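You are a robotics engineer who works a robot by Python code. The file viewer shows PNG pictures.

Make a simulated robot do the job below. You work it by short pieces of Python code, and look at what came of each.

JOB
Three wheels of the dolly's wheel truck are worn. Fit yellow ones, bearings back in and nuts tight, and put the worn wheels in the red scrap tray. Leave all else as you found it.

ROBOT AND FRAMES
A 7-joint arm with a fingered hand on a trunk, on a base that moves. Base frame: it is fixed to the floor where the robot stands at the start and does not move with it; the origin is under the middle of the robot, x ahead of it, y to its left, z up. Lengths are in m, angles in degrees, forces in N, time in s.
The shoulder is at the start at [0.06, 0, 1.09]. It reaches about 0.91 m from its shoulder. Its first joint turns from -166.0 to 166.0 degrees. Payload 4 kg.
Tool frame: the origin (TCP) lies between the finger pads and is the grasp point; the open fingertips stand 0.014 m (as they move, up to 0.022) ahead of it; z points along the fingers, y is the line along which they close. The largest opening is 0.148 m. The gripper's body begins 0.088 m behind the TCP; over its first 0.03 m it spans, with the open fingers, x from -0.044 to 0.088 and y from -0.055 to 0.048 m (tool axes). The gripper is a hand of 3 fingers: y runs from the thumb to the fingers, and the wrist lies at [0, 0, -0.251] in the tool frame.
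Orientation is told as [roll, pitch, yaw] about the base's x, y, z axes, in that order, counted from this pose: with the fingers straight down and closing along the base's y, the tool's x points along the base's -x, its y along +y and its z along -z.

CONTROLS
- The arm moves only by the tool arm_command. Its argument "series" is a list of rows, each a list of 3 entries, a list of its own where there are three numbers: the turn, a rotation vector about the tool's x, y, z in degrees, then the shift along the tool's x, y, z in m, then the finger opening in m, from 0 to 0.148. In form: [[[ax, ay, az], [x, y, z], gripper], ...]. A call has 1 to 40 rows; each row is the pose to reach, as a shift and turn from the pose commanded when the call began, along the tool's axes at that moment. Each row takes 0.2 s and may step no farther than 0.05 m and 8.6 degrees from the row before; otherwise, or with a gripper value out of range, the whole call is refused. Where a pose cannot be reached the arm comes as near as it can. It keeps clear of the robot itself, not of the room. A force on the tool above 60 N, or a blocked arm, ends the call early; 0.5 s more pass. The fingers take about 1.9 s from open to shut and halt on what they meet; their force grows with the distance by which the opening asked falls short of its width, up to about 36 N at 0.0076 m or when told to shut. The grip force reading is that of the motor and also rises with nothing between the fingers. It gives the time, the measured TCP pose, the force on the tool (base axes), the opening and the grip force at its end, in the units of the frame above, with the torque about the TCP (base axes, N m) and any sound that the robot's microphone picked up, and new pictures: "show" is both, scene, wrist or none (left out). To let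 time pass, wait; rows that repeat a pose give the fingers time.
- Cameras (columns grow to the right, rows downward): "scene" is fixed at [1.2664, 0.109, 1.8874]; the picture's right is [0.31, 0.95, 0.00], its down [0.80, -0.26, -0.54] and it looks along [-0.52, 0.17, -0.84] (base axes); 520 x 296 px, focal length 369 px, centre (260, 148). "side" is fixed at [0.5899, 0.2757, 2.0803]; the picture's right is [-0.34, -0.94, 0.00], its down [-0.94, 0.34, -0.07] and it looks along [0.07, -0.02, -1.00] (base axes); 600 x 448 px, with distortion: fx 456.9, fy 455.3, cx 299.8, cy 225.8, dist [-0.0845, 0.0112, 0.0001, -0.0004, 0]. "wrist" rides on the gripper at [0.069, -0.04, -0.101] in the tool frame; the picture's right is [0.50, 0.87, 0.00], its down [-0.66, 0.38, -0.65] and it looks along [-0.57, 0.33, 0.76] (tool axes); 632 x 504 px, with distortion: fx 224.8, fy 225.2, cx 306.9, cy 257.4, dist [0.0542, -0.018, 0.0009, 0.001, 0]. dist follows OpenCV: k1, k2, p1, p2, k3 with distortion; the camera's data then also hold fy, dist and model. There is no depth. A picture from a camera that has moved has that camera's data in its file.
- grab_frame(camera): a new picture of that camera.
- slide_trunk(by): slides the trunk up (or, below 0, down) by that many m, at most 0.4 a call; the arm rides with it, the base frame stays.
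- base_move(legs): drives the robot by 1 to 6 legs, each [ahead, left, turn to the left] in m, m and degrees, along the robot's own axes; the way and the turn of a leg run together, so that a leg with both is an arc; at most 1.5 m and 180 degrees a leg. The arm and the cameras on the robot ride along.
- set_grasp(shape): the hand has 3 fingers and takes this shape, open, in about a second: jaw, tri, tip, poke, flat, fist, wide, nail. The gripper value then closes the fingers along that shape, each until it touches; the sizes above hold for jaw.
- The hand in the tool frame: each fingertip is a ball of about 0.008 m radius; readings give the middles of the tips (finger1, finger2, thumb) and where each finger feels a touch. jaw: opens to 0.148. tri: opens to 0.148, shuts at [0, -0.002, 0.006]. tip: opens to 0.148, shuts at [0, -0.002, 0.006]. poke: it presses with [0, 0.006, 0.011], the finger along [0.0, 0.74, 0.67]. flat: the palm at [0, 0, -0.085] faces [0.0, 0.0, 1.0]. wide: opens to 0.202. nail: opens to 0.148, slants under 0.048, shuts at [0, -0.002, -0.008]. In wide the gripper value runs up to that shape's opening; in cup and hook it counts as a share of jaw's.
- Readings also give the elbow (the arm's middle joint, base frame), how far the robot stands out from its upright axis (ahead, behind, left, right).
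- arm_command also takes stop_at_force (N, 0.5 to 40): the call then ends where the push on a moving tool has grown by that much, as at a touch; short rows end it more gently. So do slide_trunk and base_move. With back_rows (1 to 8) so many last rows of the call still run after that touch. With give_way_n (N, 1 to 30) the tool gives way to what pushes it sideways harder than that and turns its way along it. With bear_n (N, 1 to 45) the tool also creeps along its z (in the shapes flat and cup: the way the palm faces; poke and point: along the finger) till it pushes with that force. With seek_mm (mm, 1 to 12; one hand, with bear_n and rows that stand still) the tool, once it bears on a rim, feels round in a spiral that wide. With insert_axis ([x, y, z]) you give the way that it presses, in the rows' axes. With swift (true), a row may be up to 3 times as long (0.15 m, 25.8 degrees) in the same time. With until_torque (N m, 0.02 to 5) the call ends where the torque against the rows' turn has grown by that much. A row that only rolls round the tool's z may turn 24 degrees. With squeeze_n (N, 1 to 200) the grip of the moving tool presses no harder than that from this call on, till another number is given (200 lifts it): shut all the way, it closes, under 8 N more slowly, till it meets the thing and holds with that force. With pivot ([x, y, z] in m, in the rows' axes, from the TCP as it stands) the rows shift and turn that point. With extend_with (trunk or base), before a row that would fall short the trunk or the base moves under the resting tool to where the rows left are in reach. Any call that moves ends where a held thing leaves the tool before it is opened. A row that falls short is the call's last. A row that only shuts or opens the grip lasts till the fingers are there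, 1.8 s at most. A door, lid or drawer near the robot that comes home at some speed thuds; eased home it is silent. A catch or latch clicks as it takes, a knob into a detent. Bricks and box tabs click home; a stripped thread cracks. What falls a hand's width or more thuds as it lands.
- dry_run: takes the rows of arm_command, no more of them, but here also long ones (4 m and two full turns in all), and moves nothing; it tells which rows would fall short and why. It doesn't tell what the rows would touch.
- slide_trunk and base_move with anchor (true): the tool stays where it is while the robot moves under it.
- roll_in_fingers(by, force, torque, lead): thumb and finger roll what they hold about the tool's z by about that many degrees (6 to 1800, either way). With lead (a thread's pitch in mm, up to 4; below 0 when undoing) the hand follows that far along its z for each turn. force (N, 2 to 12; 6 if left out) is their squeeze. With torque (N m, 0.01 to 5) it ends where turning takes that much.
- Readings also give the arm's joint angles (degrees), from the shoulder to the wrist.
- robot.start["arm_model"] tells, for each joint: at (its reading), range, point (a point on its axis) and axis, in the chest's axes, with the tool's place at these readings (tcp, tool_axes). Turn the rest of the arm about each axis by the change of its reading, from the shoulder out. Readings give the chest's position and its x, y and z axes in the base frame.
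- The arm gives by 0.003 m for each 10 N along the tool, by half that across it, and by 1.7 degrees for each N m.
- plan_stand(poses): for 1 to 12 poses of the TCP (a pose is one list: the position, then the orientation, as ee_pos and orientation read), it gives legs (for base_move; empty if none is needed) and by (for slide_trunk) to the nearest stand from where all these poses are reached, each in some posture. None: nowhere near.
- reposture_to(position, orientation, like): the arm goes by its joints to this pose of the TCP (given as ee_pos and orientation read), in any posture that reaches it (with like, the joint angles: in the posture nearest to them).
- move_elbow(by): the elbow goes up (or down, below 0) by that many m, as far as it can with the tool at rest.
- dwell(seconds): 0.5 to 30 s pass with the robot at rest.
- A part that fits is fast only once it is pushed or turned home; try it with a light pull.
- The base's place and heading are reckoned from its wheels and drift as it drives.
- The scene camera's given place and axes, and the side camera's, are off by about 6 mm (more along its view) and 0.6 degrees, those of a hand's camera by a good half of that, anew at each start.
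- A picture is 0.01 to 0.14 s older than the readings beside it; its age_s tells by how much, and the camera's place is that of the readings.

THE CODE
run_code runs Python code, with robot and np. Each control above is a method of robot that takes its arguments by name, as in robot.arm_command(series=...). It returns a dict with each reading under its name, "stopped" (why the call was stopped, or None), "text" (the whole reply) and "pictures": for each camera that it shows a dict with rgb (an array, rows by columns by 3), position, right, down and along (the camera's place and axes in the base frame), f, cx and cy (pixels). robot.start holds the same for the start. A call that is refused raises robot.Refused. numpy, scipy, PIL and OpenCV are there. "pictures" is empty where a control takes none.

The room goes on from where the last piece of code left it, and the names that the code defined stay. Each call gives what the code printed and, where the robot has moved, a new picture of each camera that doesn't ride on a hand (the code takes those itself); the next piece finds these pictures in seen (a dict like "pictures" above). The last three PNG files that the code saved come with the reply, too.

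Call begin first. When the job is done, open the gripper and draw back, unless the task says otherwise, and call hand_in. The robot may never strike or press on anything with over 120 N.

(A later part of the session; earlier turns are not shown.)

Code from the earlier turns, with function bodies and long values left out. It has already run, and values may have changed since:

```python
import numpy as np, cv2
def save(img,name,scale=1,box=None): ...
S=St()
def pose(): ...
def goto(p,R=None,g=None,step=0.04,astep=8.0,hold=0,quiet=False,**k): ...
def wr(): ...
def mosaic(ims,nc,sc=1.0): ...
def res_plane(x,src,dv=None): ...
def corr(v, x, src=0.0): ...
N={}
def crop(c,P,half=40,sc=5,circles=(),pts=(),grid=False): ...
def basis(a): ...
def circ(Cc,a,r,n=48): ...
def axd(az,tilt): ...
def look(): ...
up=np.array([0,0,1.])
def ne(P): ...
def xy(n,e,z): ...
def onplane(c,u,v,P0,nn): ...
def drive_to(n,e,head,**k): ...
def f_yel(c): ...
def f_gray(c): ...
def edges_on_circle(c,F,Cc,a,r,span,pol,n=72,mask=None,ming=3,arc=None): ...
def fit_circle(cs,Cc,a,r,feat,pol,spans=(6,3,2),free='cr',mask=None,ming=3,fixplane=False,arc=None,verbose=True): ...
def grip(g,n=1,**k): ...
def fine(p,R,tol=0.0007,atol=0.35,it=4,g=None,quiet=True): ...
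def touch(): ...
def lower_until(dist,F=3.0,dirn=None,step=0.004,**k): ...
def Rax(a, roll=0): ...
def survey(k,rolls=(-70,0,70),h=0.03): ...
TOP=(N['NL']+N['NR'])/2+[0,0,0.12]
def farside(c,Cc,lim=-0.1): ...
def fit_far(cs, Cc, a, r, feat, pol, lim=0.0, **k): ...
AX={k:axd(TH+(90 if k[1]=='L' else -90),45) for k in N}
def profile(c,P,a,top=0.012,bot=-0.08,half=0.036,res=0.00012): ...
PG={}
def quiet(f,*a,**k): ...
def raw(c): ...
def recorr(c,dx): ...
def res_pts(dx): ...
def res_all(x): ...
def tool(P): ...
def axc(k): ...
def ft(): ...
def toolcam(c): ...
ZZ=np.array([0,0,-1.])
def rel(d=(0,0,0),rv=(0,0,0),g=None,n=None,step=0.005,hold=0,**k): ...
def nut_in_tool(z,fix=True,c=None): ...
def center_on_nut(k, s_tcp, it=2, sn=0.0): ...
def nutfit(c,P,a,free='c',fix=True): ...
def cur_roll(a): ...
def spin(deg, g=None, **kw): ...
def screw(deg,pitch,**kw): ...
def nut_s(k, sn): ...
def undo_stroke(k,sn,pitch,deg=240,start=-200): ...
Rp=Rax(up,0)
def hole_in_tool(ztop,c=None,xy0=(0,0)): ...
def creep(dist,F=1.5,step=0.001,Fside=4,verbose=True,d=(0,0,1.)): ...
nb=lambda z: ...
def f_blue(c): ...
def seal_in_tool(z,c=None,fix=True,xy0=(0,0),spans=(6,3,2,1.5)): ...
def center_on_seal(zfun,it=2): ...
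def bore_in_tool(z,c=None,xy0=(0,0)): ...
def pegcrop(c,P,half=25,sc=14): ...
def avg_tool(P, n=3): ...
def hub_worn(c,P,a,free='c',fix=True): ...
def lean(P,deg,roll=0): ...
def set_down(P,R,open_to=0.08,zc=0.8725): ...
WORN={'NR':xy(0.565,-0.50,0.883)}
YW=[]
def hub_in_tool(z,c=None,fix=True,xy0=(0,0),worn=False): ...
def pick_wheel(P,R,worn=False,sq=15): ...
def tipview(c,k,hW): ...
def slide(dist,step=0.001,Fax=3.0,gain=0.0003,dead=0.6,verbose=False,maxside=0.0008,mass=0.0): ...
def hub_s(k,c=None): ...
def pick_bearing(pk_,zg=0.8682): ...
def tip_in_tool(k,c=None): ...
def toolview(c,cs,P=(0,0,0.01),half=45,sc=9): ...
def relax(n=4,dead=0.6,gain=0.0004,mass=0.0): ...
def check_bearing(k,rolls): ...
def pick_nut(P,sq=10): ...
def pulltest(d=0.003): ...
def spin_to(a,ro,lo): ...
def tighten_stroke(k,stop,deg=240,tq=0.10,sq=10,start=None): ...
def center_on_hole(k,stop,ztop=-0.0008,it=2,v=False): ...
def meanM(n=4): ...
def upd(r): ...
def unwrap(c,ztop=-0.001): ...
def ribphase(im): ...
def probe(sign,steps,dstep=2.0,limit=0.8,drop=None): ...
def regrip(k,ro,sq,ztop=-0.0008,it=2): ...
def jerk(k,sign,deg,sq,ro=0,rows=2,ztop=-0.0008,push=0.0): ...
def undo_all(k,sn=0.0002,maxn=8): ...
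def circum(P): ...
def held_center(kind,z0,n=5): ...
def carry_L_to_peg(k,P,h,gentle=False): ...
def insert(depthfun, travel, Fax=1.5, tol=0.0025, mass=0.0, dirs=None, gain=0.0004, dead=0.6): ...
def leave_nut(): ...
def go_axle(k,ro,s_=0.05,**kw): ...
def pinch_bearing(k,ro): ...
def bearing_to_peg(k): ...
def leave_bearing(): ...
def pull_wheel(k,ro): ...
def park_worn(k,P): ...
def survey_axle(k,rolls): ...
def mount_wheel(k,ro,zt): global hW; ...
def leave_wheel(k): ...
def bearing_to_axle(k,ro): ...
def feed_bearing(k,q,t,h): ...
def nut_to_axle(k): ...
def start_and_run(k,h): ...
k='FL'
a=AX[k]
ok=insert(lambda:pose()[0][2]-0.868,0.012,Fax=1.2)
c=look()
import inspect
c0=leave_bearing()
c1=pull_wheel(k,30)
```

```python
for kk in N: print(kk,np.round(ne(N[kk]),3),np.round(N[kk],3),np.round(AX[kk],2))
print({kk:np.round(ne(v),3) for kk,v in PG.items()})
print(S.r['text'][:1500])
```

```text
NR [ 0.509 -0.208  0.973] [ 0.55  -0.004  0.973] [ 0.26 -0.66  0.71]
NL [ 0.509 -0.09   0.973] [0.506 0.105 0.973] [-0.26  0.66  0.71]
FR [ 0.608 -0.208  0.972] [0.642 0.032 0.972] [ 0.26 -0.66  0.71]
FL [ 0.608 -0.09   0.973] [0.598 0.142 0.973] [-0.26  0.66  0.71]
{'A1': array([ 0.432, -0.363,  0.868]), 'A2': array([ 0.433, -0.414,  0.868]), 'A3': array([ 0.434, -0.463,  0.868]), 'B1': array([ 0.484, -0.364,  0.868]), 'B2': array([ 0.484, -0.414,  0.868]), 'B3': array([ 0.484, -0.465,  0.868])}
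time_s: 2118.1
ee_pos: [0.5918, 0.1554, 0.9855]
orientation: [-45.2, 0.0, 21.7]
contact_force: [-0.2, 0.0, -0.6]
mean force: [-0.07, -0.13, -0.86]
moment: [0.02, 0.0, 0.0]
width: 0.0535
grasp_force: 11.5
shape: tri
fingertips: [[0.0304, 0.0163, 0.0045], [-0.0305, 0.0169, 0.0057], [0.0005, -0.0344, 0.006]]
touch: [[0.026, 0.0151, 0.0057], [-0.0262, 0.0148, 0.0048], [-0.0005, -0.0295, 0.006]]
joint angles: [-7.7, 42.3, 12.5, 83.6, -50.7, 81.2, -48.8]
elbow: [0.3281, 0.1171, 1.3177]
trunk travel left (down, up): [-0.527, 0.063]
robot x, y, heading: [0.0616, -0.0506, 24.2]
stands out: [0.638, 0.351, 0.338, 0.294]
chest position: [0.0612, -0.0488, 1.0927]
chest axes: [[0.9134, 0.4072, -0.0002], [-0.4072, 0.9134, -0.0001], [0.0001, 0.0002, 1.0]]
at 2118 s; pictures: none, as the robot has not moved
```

```python
rel([0,0,-0.02],step=0.004,stop_at_force=4); rel([0,0,-0.04],step=0.01)
P=xy(0.52,0.13,0.883); WORN['FL']=P
goto([P[0],P[1],1.05],Rax(up,20),quiet=True)
print(set_down(P,Rax(up,20))); c=look()
goto(pose()[0]+[0,0,0.08],Rax(up,20),quiet=True)
im=survey_axle(k,(-50,130,40)); save(im,'b.png'); save(c['rgb'],'a.png')
```

```text
creep 10 steps, hit True [(0.8729, -0.1, 0.1, 1.0), (0.8745, -0.0, 0.0, 0.7), (0.874, -0.5, -0.0, 0.5), (0.8723, 0.1, -0.3, 0.7), (0.8721, 0.0, -0.1, -0.4), (0.8714, 0.4, -0.5, -3.9)]
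True
circle [0.6097 0.1141 0.9427] axis [-0.262   0.6568  0.7071] r 0.0095 n [60, 58, 59] med px 0.24
-0.04269783764581957 [ 0.0002 -0.0001  0.0002]
at 2154 s; pictures: scene, side, b.png, a.png
```

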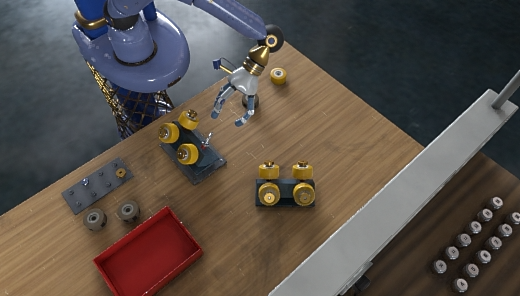

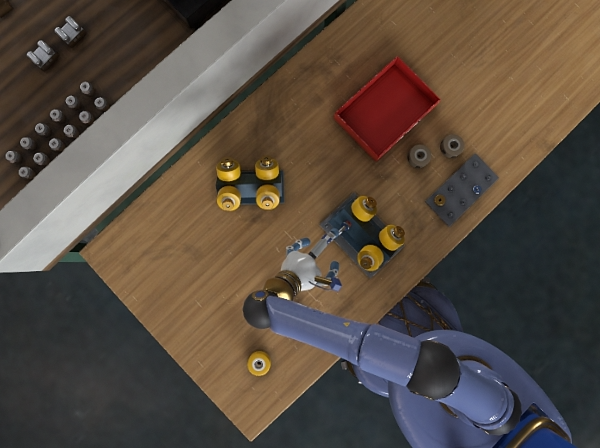

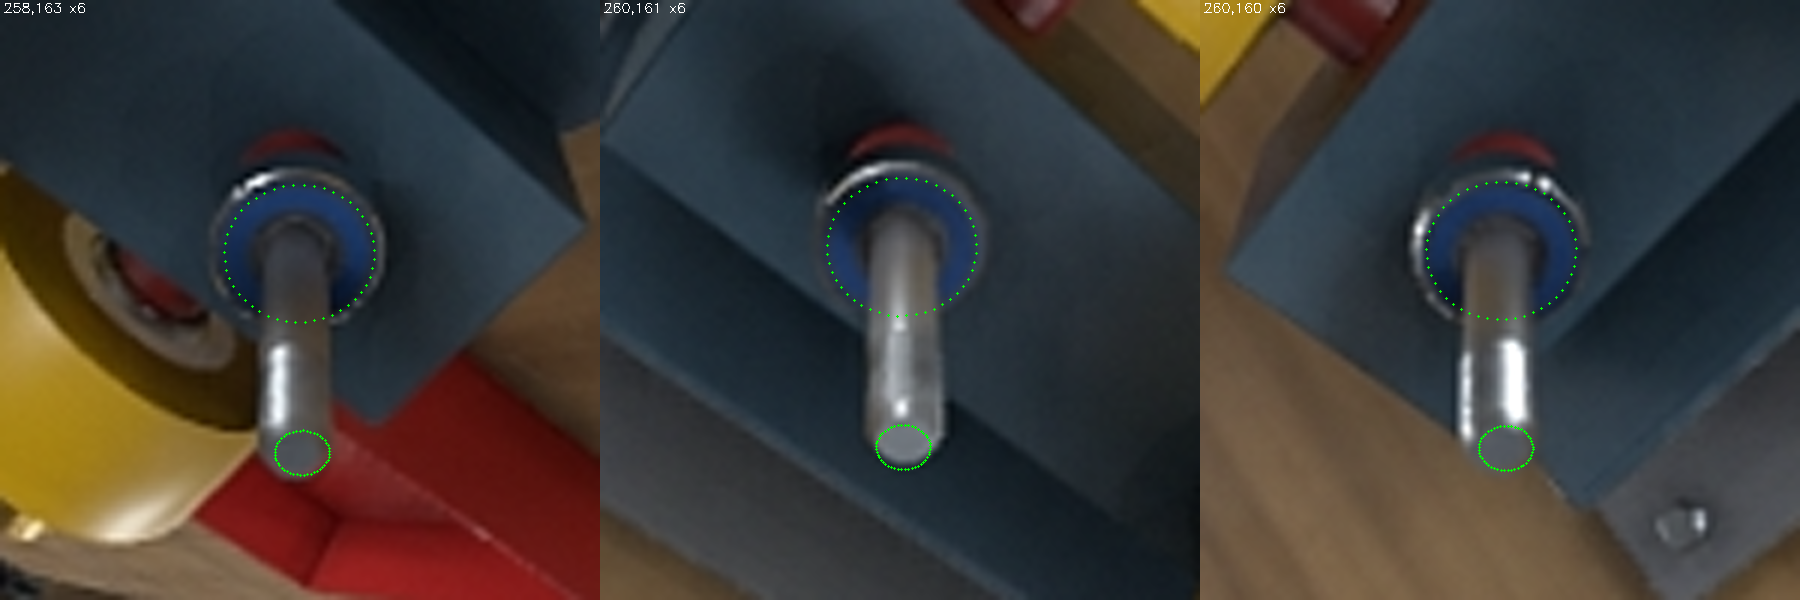

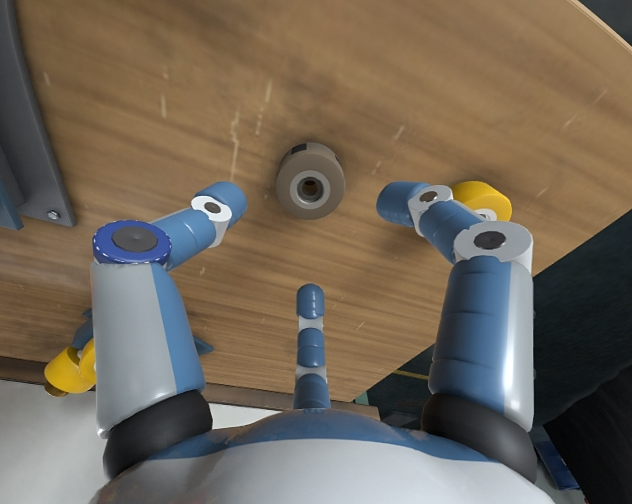

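```python
goto(YW[2]+[0,0,0.16],Rax(up,20),quiet=True); zt,c=pick_wheel(YW[2],Rax(up,20))
save(toolview(c,[(hub_in_tool(zt,c),ZZ,0.0171)],(0,0,-0.012),70,5),'a.png')
```

```text
hub [ 1.7  0.7 19.5] [ 1.2  1.  19.5]
hub [-1.3  0.1  8.7] [-1.7 -0.2  8.7]
(array([-0.1,  0.1, -0.2]), array([-0.045, -0.03 , -0.02 ])) 0.0536 {'fingertips': [[0.0317, 0.0172, 0.0045], [-0.03, 0.0187, 0.0059], [0.0001, -0.0319, 0.0053]], 'touch': [[0.0277, 0.0164, 0.0044], [-0.0253, 0.0166, 0.0061], [-0.0006, -0.0271, 0.0047]]} -0.013897941864591179
in hand [ 0.0009  0.0017 -0.0139] [ 0.0009  0.0017 -0.0139] (array([ 0.5, -0.1,  0.7]), array([ 0.012, -0.008, -0.01 ]))
at 2169 s; pictures: scene, side, a.png
```

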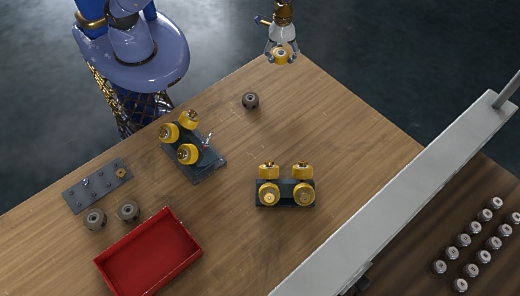

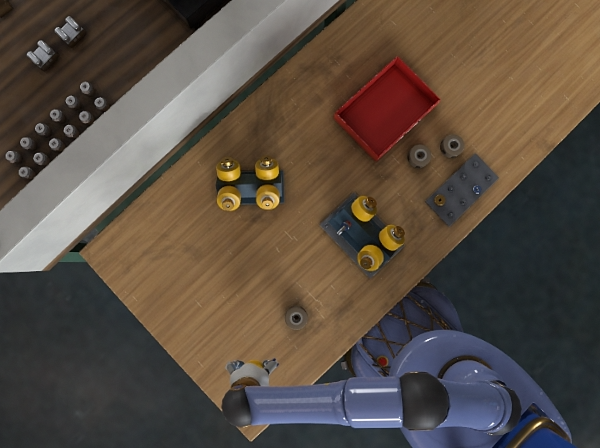

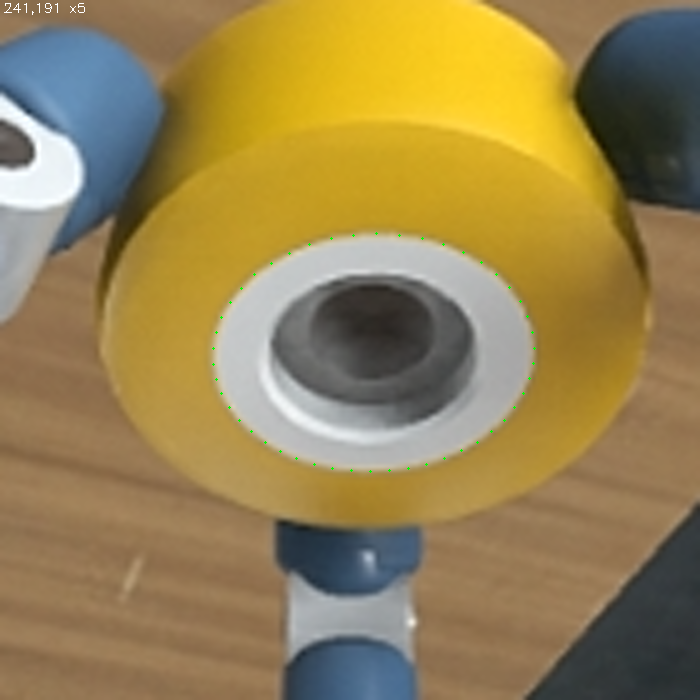

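```python
ok,im=mount_wheel(k,30,zt); save(im,'a.png')
```

```text
[ 0.0009  0.0019 -0.0139]
circle [ 0.0009  0.0019 -0.0139] axis [ 0.0013  0.003  -1.    ] r 0.0171 n [72] med px 0.04
slide 48.0 mm hit False [(0.1, 0.2, 0.1), (-0.1, 0.1, 0.1), (-0.0, -0.1, 0.2), (-0.0, 0.4, -0.0)] w 0.0529
tip [ -0.9   2.5 -14.3] [  0.1   3.  -14.3] 13 hub [  0.8   1.7 -13.9]
tip [  1.4   2.1 -15.5] [  3.1   1.9 -15.5] 13 hub [  0.6   1.8 -13.9]
slide 10.0 mm hit True [(0.7, -1.1, -0.8), (0.7, -1.6, -0.1), (0.2, -0.1, -0.9), (0.1, 0.2, -3.3)] w 0.0529
  try 0 left 1.7 mm
True (array([ 0.0005,  0.0019, -0.0139]), np.float64(-0.013569790995414065))
at 2203 s; pictures: scene, side, a.png
```

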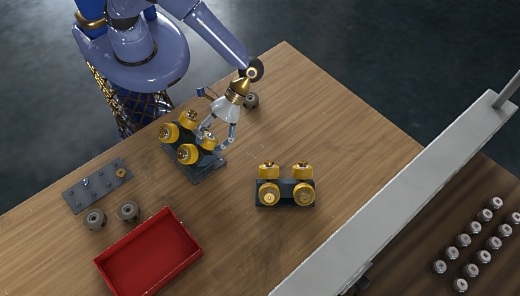

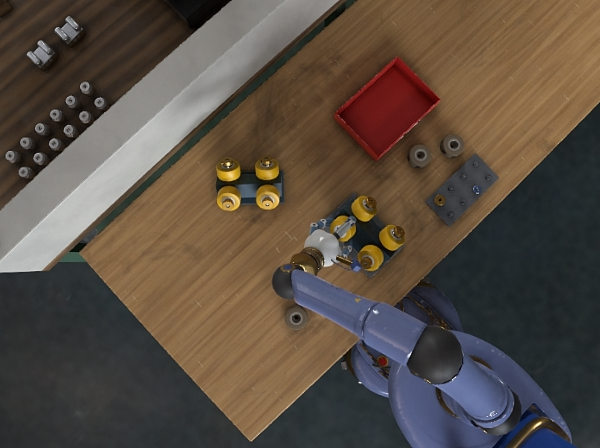

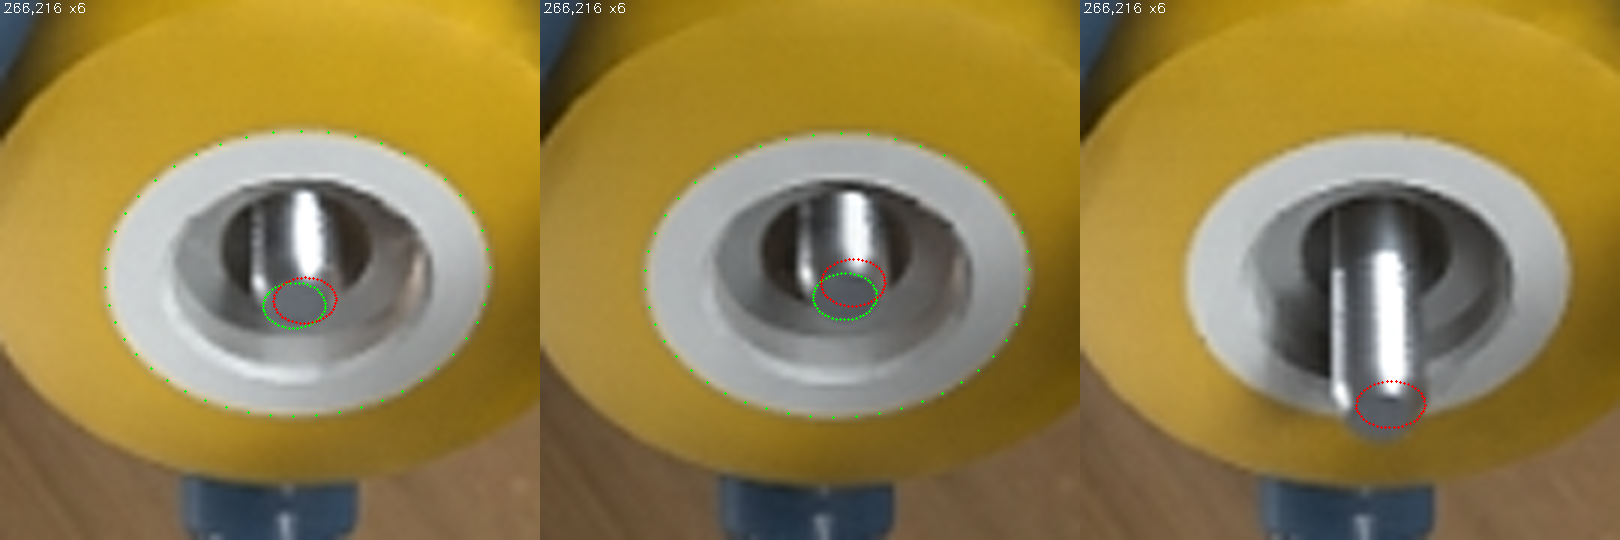

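```python
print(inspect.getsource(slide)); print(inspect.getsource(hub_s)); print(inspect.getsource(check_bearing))
rel([0,0,-0.001],hold=2)
hit,d=slide(0.004,Fax=4.0,mass=0.85,gain=0.0003,dead=1.0,verbose=True); c=look(); print(hub_s(k,c),axc(k))
save(toolview(c,[(tool(N[k]),ZZ,0.0028,(255,0,0))],(0,0,-0.012),45,6),'a.png')
```

```text
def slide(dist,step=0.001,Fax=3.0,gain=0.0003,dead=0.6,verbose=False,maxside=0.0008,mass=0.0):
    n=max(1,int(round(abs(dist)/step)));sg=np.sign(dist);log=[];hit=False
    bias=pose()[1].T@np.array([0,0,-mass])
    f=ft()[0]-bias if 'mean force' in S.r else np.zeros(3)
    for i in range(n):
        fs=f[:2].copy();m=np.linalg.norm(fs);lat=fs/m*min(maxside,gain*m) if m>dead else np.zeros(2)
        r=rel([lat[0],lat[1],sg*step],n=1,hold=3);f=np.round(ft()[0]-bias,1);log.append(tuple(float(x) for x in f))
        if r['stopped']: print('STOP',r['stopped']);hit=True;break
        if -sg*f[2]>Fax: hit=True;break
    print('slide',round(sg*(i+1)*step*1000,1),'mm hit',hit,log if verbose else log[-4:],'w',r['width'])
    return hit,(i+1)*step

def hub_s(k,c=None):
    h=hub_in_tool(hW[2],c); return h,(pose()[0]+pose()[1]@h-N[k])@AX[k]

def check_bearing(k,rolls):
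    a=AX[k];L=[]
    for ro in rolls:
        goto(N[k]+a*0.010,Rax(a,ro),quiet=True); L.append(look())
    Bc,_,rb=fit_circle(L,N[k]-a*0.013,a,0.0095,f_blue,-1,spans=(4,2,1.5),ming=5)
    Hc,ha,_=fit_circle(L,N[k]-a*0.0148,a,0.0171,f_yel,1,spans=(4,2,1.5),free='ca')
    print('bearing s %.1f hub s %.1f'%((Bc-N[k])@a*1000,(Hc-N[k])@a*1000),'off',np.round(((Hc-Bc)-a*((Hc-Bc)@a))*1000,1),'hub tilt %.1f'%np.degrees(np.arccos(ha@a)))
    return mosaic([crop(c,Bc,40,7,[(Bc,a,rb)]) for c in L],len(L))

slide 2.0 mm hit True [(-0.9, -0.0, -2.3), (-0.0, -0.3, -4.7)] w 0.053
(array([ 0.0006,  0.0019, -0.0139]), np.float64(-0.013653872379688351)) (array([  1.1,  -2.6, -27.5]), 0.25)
at 2206 s; pictures: scene, side, a.png
```

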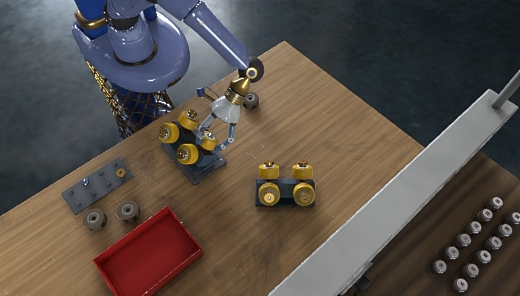

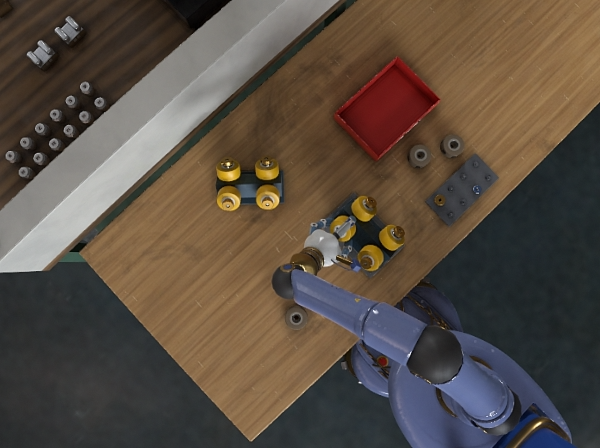

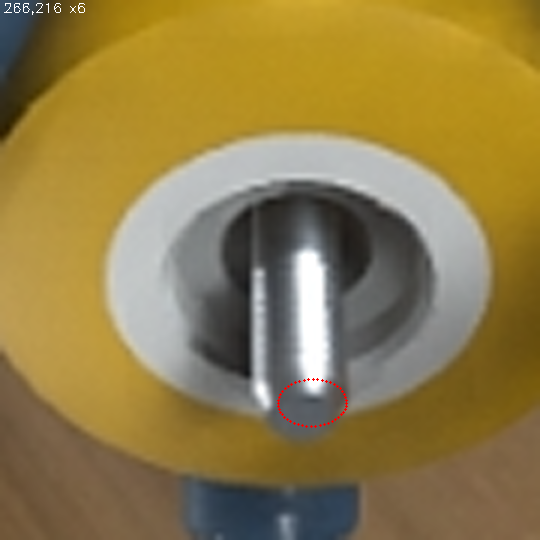

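```python
rel([0,0,-0.001],hold=2); grip(0.085); rel([0,0,-0.036],step=0.01)
L=[]
for ro in (-50,130,40):
    goto(N[k]+a*0.012,Rax(a,ro),quiet=True); L.append(look())
Hc,ha,_=fit_circle(L,N[k]-a*0.0148,a,0.0171,f_yel,1,spans=(4,2,1.5),free='ca')
print('hub s %.1f'%((Hc-N[k])@a*1000),np.round(((Hc-N[k])-a*((Hc-N[k])@a))*1000,1),'tilt %.1f'%np.degrees(np.arccos(ha@a)))
save(mosaic([crop(c,Hc,45,6,[(Hc,ha,0.0171),(N[k],a,0.0028)]) for c in L],3),'a.png')
```

```text
circle [0.6024 0.1331 0.9609] axis [-0.2711  0.6601  0.7006] r 0.0171 n [72, 72, 72] med px 0.24
hub s -15.4 [ 0.1  1.  -0.9] tilt 0.7
at 2222 s; pictures: scene, side, a.png
```

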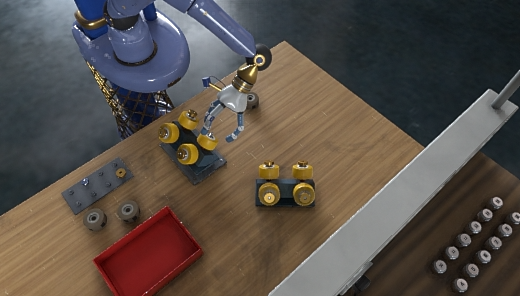

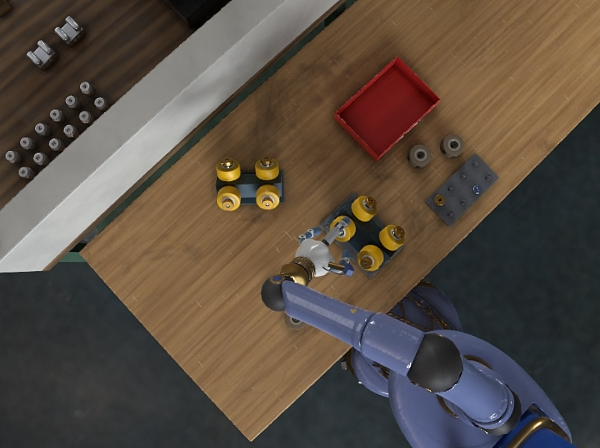

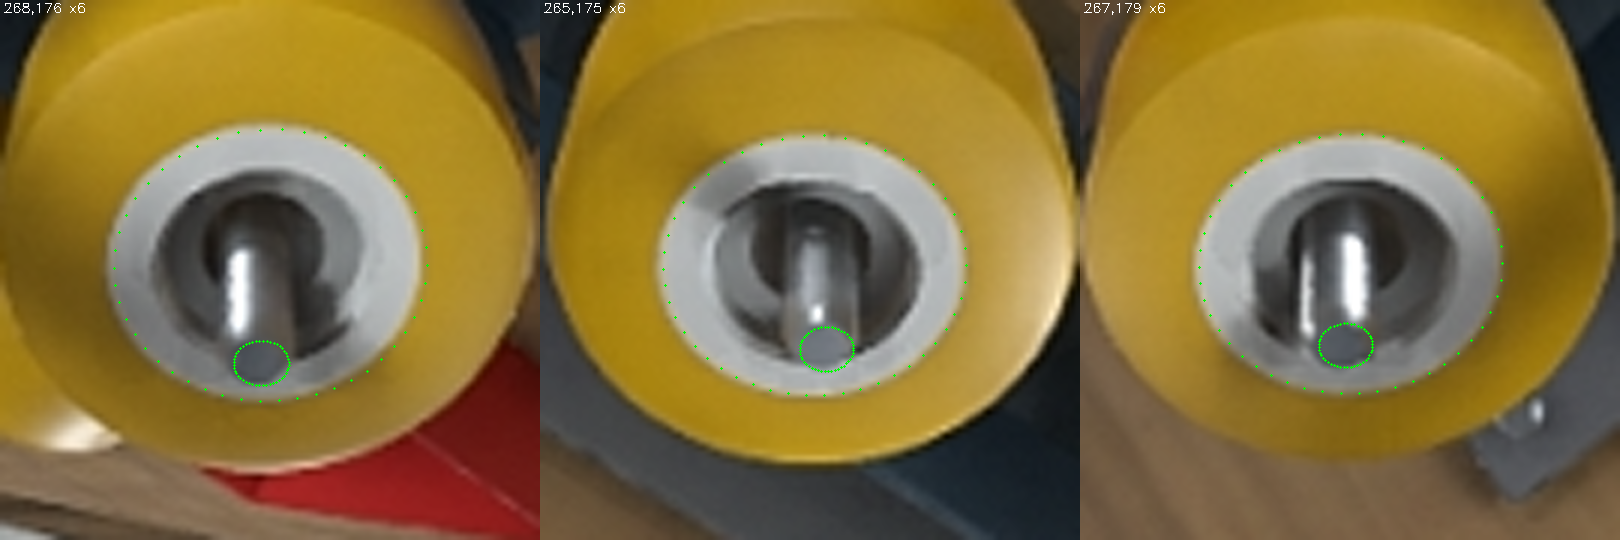

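```python
goto(N[k]+AX[k]*0.07,Rax(AX[k],20),quiet=True); goto(TOP,Rax(up,0),quiet=True); goto(PG['A3']+[0,0,0.14],Rp,quiet=True)
zb=pick_bearing('A3',zg=0.8664); slide(-0.003); c=look(); print(zb,S.r['width'],S.r['grasp_force'],touch())
save(toolview(c,[],(0,0,0.0),45,6),'a.png')
```

```text
seal [ 1.  -0.  22.5] [ 0.4 -0.2 22.5]
seal [ 0.1 -1.3 10.1] [ 0.4 -1.  10.1]
seal [ 0.7 -1.6  3.2] [ 0.1 -2.1  3.2]
seal [-1.  -0.2 -2.2] [-0.8  0.2 -2.2]
[ 0.5768 -0.269   0.8669] [ 0.0007 -0.0012 -0.0031]
(array([-0.1, -0.3, -2.6]), array([ 0.037,  0.045, -0.   ])) 0.0167 4.8 {'fingertips': [[0.0144, 0.0086, -0.0076], [-0.0118, 0.0068, -0.0087], [-0.0002, -0.0163, -0.0087]], 'touch': [[0.011, 0.0056, -0.002], [-0.007, 0.0047, -0.0011], [0.0011, -0.0125, -0.0016]]}
slide -3.0 mm hit False [(0.2, -0.3, -2.5), (-0.0, -0.1, 0.2), (0.2, -0.1, 0.1)] w 0.0165
-0.0022006676218871983 0.0165 4.7 {'fingertips': [[0.0144, 0.0086, -0.0076], [-0.0118, 0.0068, -0.0087], [-0.0002, -0.0163, -0.0087]], 'touch': [[0.0102, 0.005, -0.0003], [-0.0076, 0.0051, -0.002], [0.0022, -0.0135, -0.0024]]}
at 2244 s; pictures: scene, side, a.png
```

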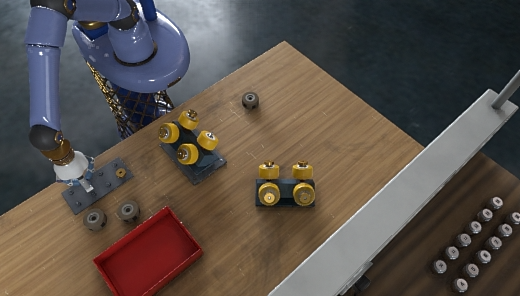

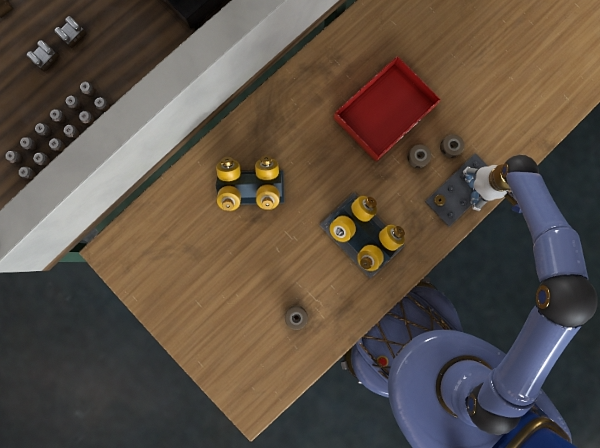

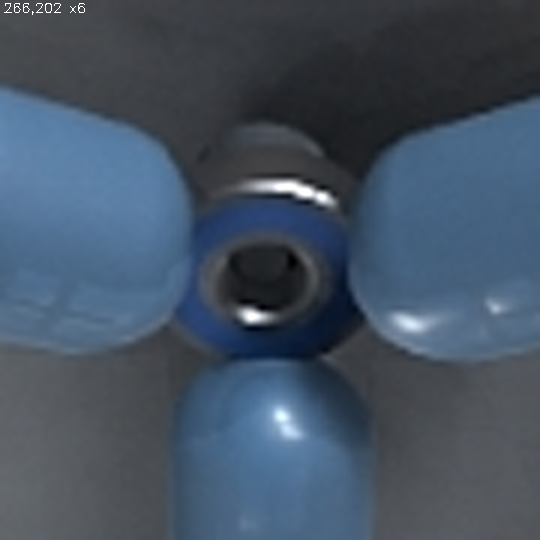

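```python
q,t,hB=bearing_to_axle(k,30)
```

```text
slide -5.0 mm hit False [(0.3, -0.8, 0.2), (-0.0, 0.4, 0.0), (0.3, 0.5, 0.2), (0.2, -0.0, -0.2)] w 0.0161
0.016 5.1
touch centre [ 0.4 -0.9] camera [ 0.2 -1.4 -3. ] dz 0.0
[-0.0014 -0.0026  0.0275] [-0.0017 -0.0021  0.0275] 10.360700378494395 [ 0.0002 -0.0014 -0.003 ]
at 2261 s; pictures: scene, side, a.png
```

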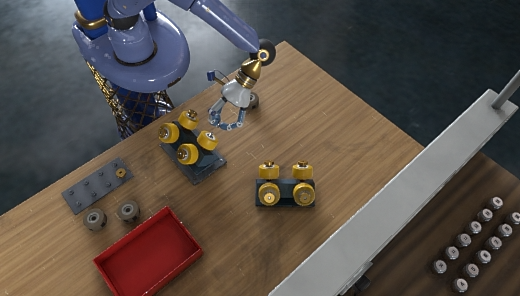

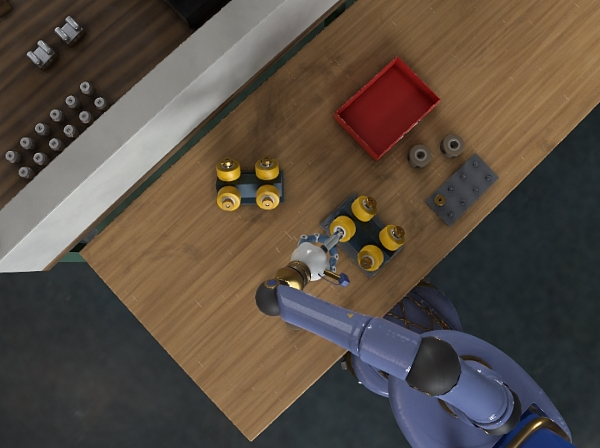

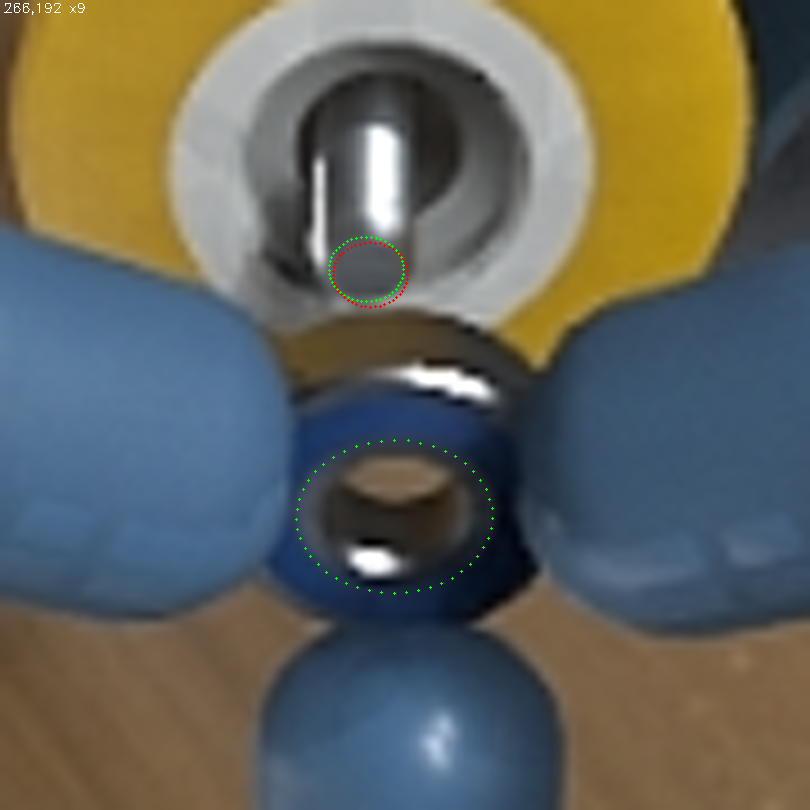

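```python
im=feed_bearing(k,q,t,hB); save(im,'a.png')
```

```text
[-0.0003 -0.0007  0.0072]
slide 12.0 mm hit True [(0.5, -0.0, -0.1), (0.2, -0.0, -0.1), (-0.1, -0.2, 0.3), (-0.0, 0.2, 0.1), (-0.1, 0.4, -0.1), (-1.2, -0.1, -1.0), (-0.6, 1.4, -0.3), (0.3, -0.3, 0.4), (1.3, -0.2, 0.1), (1.1, -0.1, 0.1), (-1.4, -0.7, -0.2), (-2.5, -1.8, -2.5)] w 0.0125
relax [-1.  -1.1 -0.4]
relax [-0.9 -1.   0. ]
relax [-0.3  0.   0.2]
slide 2.0 mm hit True [(-1.7, 0.4, -0.9), (0.8, 0.0, -2.4)] w 0.0123
relax [ 0.9  0.2 -1.8]
relax [-1.1  0.1 -1.6]
relax [-2.1 -0.8 -1.5]
slide 1.0 mm hit True [(0.7, -0.9, -2.3)] w 0.0127
relax [ 0.9  0.9 -2.9]
relax [-0.5 -0.2 -2.7]
slide 1.0 mm hit True [(0.0, -0.8, -3.6)] w 0.0122
relax [ 0.1  0.4 -2.9]
[ 0.0034 -0.0009 -0.0063] (array([ 0.0013, -0.0025, -0.003 ]), np.float64(0.005251034430403911)) {'fingertips': [[0.0092, 0.0067, -0.01], [-0.0109, 0.0069, -0.0077], [0.0, -0.0149, -0.0084]], 'touch': [[0.0065, 0.0021, -0.0039], [-0.0056, 0.0075, -0.0017], [0.0054, -0.0106, 0.0]]}
at 2287 s; pictures: scene, side, a.png
```

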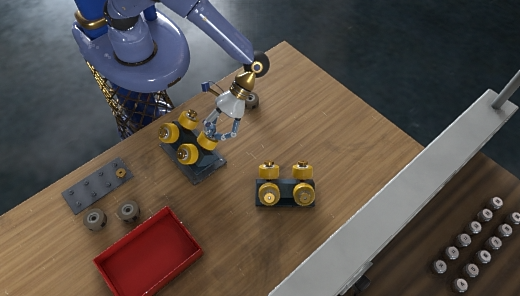

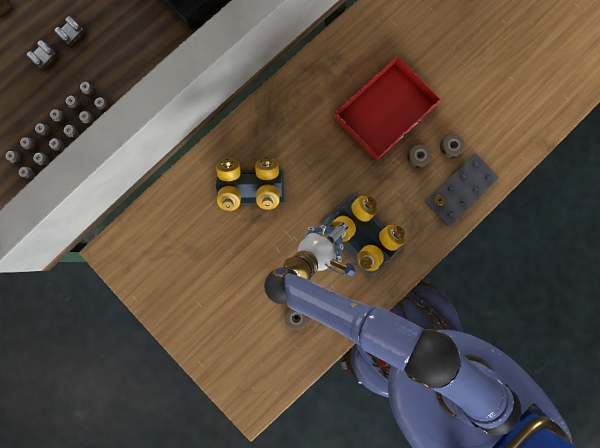

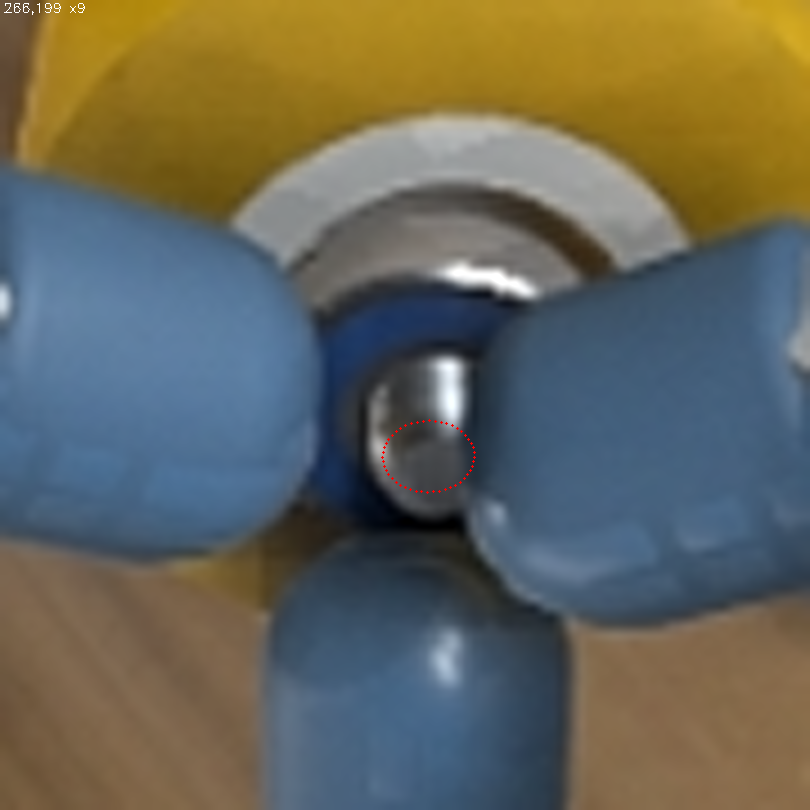

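```python
rel([0,0,-0.001],hold=2); grip(0.04); rel([0,0,-0.018],step=0.006); c=look()
save(toolview(c,[(tool(N[k]),ZZ,0.0028,(255,0,0))],tool(N[k]-0.012*a)),'b.png')
im=check_bearing(k,(-50,130,40)); save(im,'a.png')
```

```text
circle [0.601  0.1359 0.966 ] axis [-0.262   0.6568  0.7071] r 0.0098 n [72, 70, 72] med px 0.26
circle [0.6025 0.1324 0.9611] axis [-0.2636  0.6615  0.7021] r 0.0171 n [72, 72, 72] med px 0.17
bearing s -9.7 hub s -15.8 off [-0.1  0.5 -0.5] hub tilt 0.4
at 2303 s; pictures: scene, side, b.png, a.png
```

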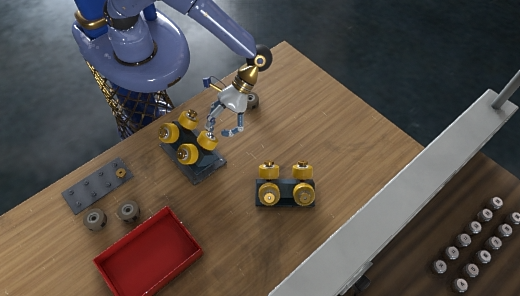

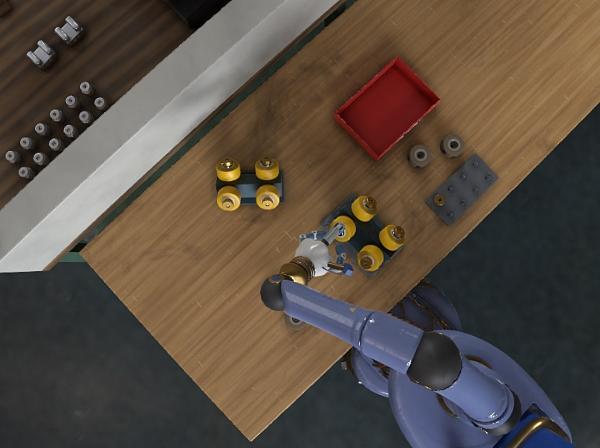

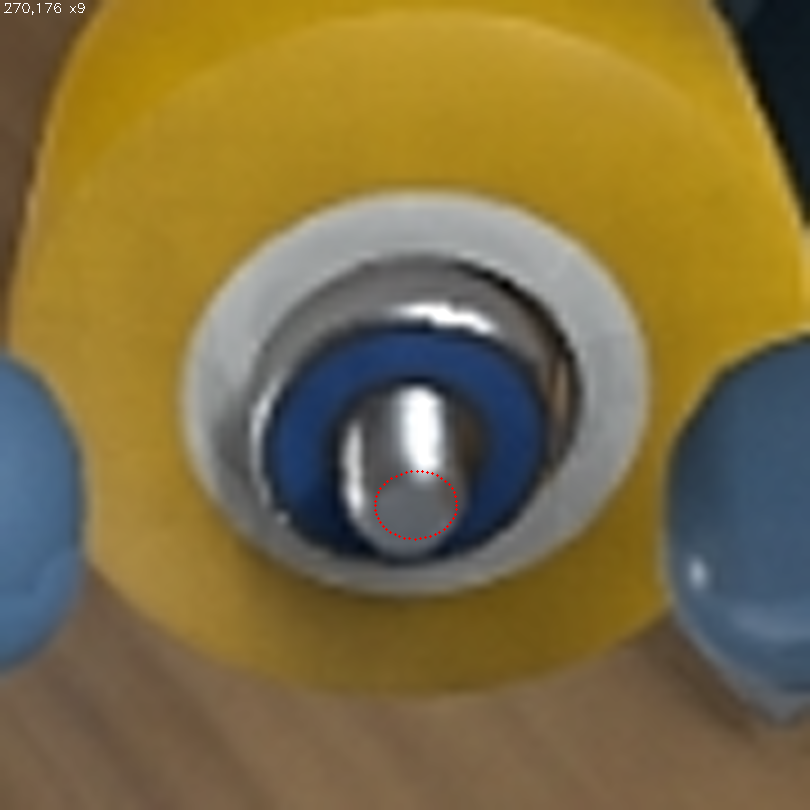

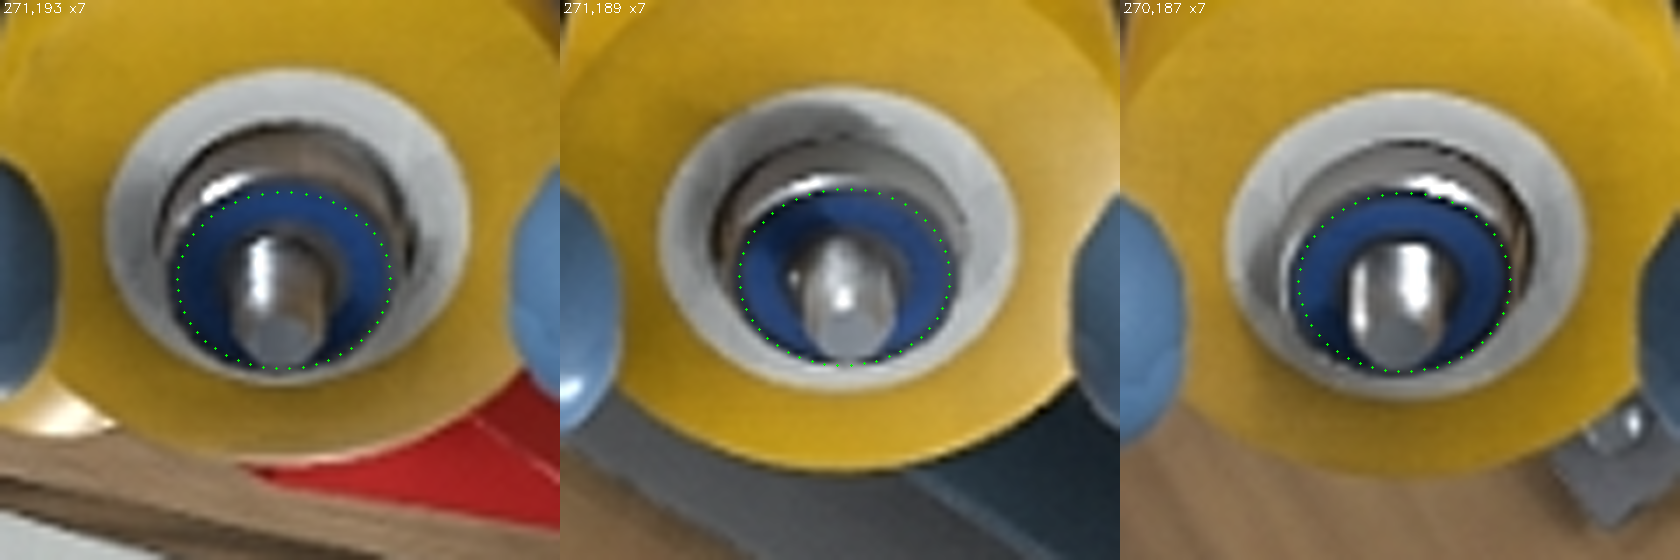

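```python
goto(N[k]+a*0.014,Rax(a,30),quiet=True,hold=2); grip(0.014); print(touch(),S.r['width'])
c=look(); q,t,sc_=tip_in_tool(k,c); print(q,t,sc_)
tips=np.array(S.r['fingertips']); 
def circ3(P):
    A=np.c_[2*P[:,0],2*P[:,1],np.ones(3)];b=(P[:,:2]**2).sum(1);x=np.linalg.solve(A,b);return x[:2],np.sqrt(x[2]+x[0]**2+x[1]**2)
cc,rr=circ3(tips); print(cc,rr)
save(toolview(c,[(q,ZZ,0.0028),(t,ZZ,0.0028,(255,0,0))],(0,0,0.005)),'a.png')
```

```text
{'fingertips': [[0.0099, 0.006, -0.0101], [-0.011, 0.0065, -0.0089], [0.0002, -0.0139, -0.0085]]} 0.0128
[0.0002 0.0004 0.0145] [-0.0006  0.0019  0.0145] 14.820523034434347
[-0.0002 -0.    ] 0.014774672788215409
at 2306 s; pictures: scene, side, a.png
```

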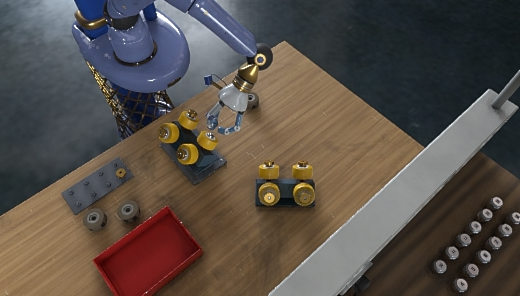

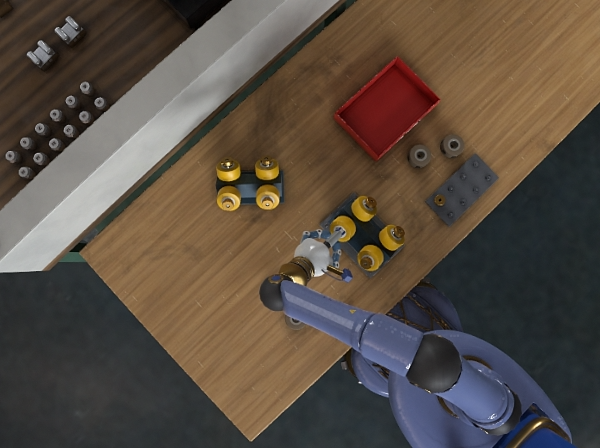

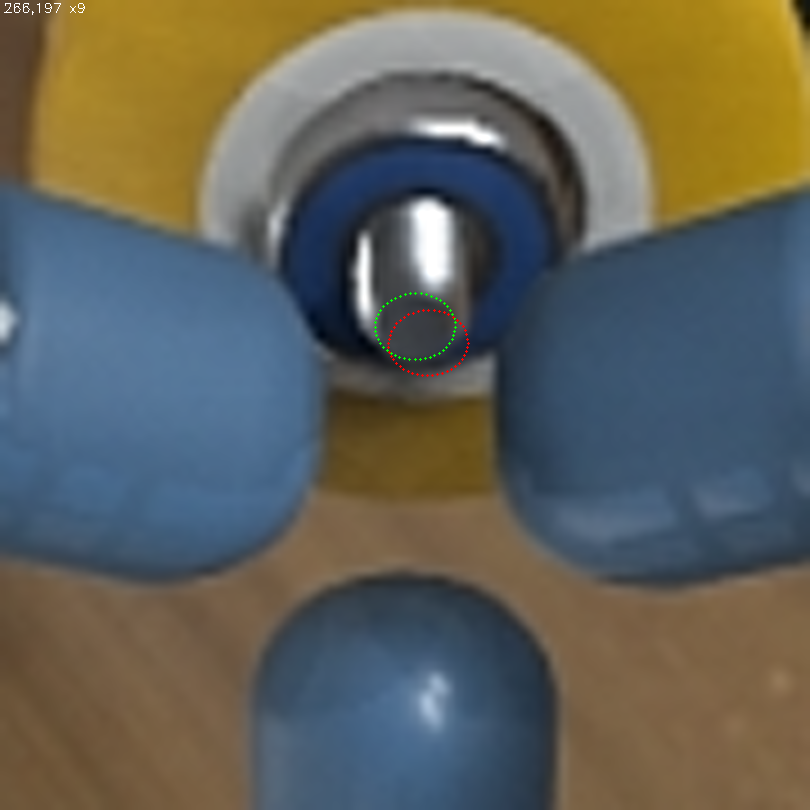

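```python
rel([q[0],q[1]+0.001,t[2]+0.005],step=0.004,hold=3); print(tool(N[k]),ft())
hit,d=slide(0.011,Fax=4.0,gain=0.0002,dead=1.5,verbose=True); c=look(); print(tool(N[k]),touch())
save(toolview(c,[(tool(N[k]),ZZ,0.0028,(255,0,0))],(0,0,0.0)),'a.png')
```

```text
[ 0.0008  0.0004 -0.0032] (array([ 0.4, -0.2,  0.2]), array([-0.032, -0.015, -0.013]))
slide 11.0 mm hit False [(-0.0, 0.3, 0.2), (-0.1, 0.1, 0.3), (-0.1, 0.1, 0.0), (0.6, 0.1, 0.1), (0.1, 0.5, 0.2), (-0.2, 0.2, -0.3), (0.2, -0.1, -0.1), (0.0, -0.6, -0.3), (0.3, -0.3, -0.3), (0.2, 0.1, -0.9), (0.3, 0.0, -3.1)] w 0.0152
[-0.0002 -0.001  -0.0145] {'fingertips': [[0.0136, 0.0079, -0.0077], [-0.0122, 0.008, -0.0082], [0.0, -0.015, -0.0075]], 'touch': [[0.0091, 0.0048, -0.001], [-0.0091, 0.0046, -0.0004], [0.0002, -0.0093, -0.0004]]}
at 2318 s; pictures: scene, side, a.png
```

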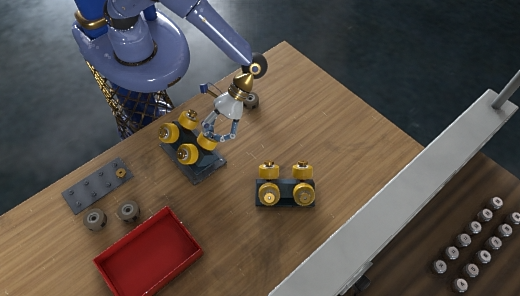

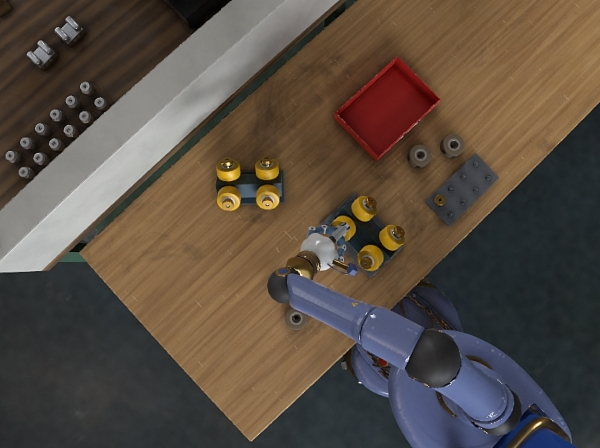

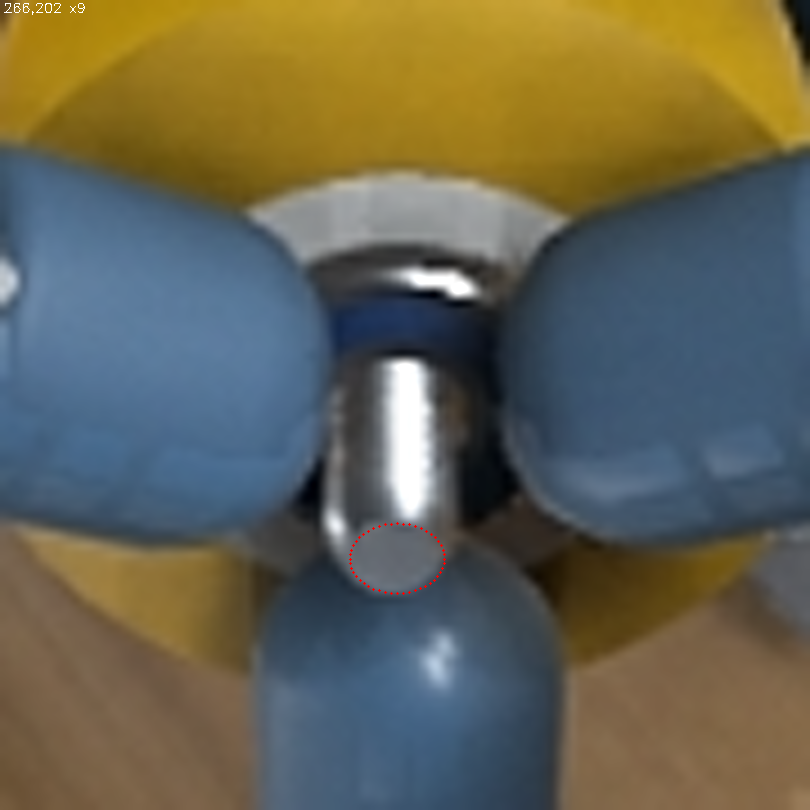

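```python
hit,d=slide(0.002,Fax=4.5,gain=0.0002,dead=1.5,verbose=True); print(tool(N[k]))
rel([0,0,-0.003],hold=2); grip(0.04); rel([0,0,-0.021],step=0.006)
im=check_bearing(k,(-50,130,40)); save(im,'a.png')
```

```text
slide 2.0 mm hit True [(0.3, -0.4, -3.8), (0.0, -0.2, -7.3)] w 0.0138
[ 0.0002 -0.0023 -0.0134]
EXTRA 2333.8 {'out of reach, approached as far as the arm can': 'row 6 (row 6: joint 7 at its end (1 is at the shoulder); short by 0.0 m and 5.0 degrees)'}
circle [0.6014 0.1327 0.9634] axis [-0.262   0.6568  0.7071] r 0.0097 n [60, 61, 62] med px 0.18
circle [0.602  0.1316 0.962 ] axis [-0.2582  0.649   0.7157] r 0.0171 n [72, 72, 72] med px 0.18
bearing s -13.7 hub s -15.6 off [ 0.   0.1 -0.1] hub tilt 0.7
at 2334 s; pictures: scene, side, a.png
```

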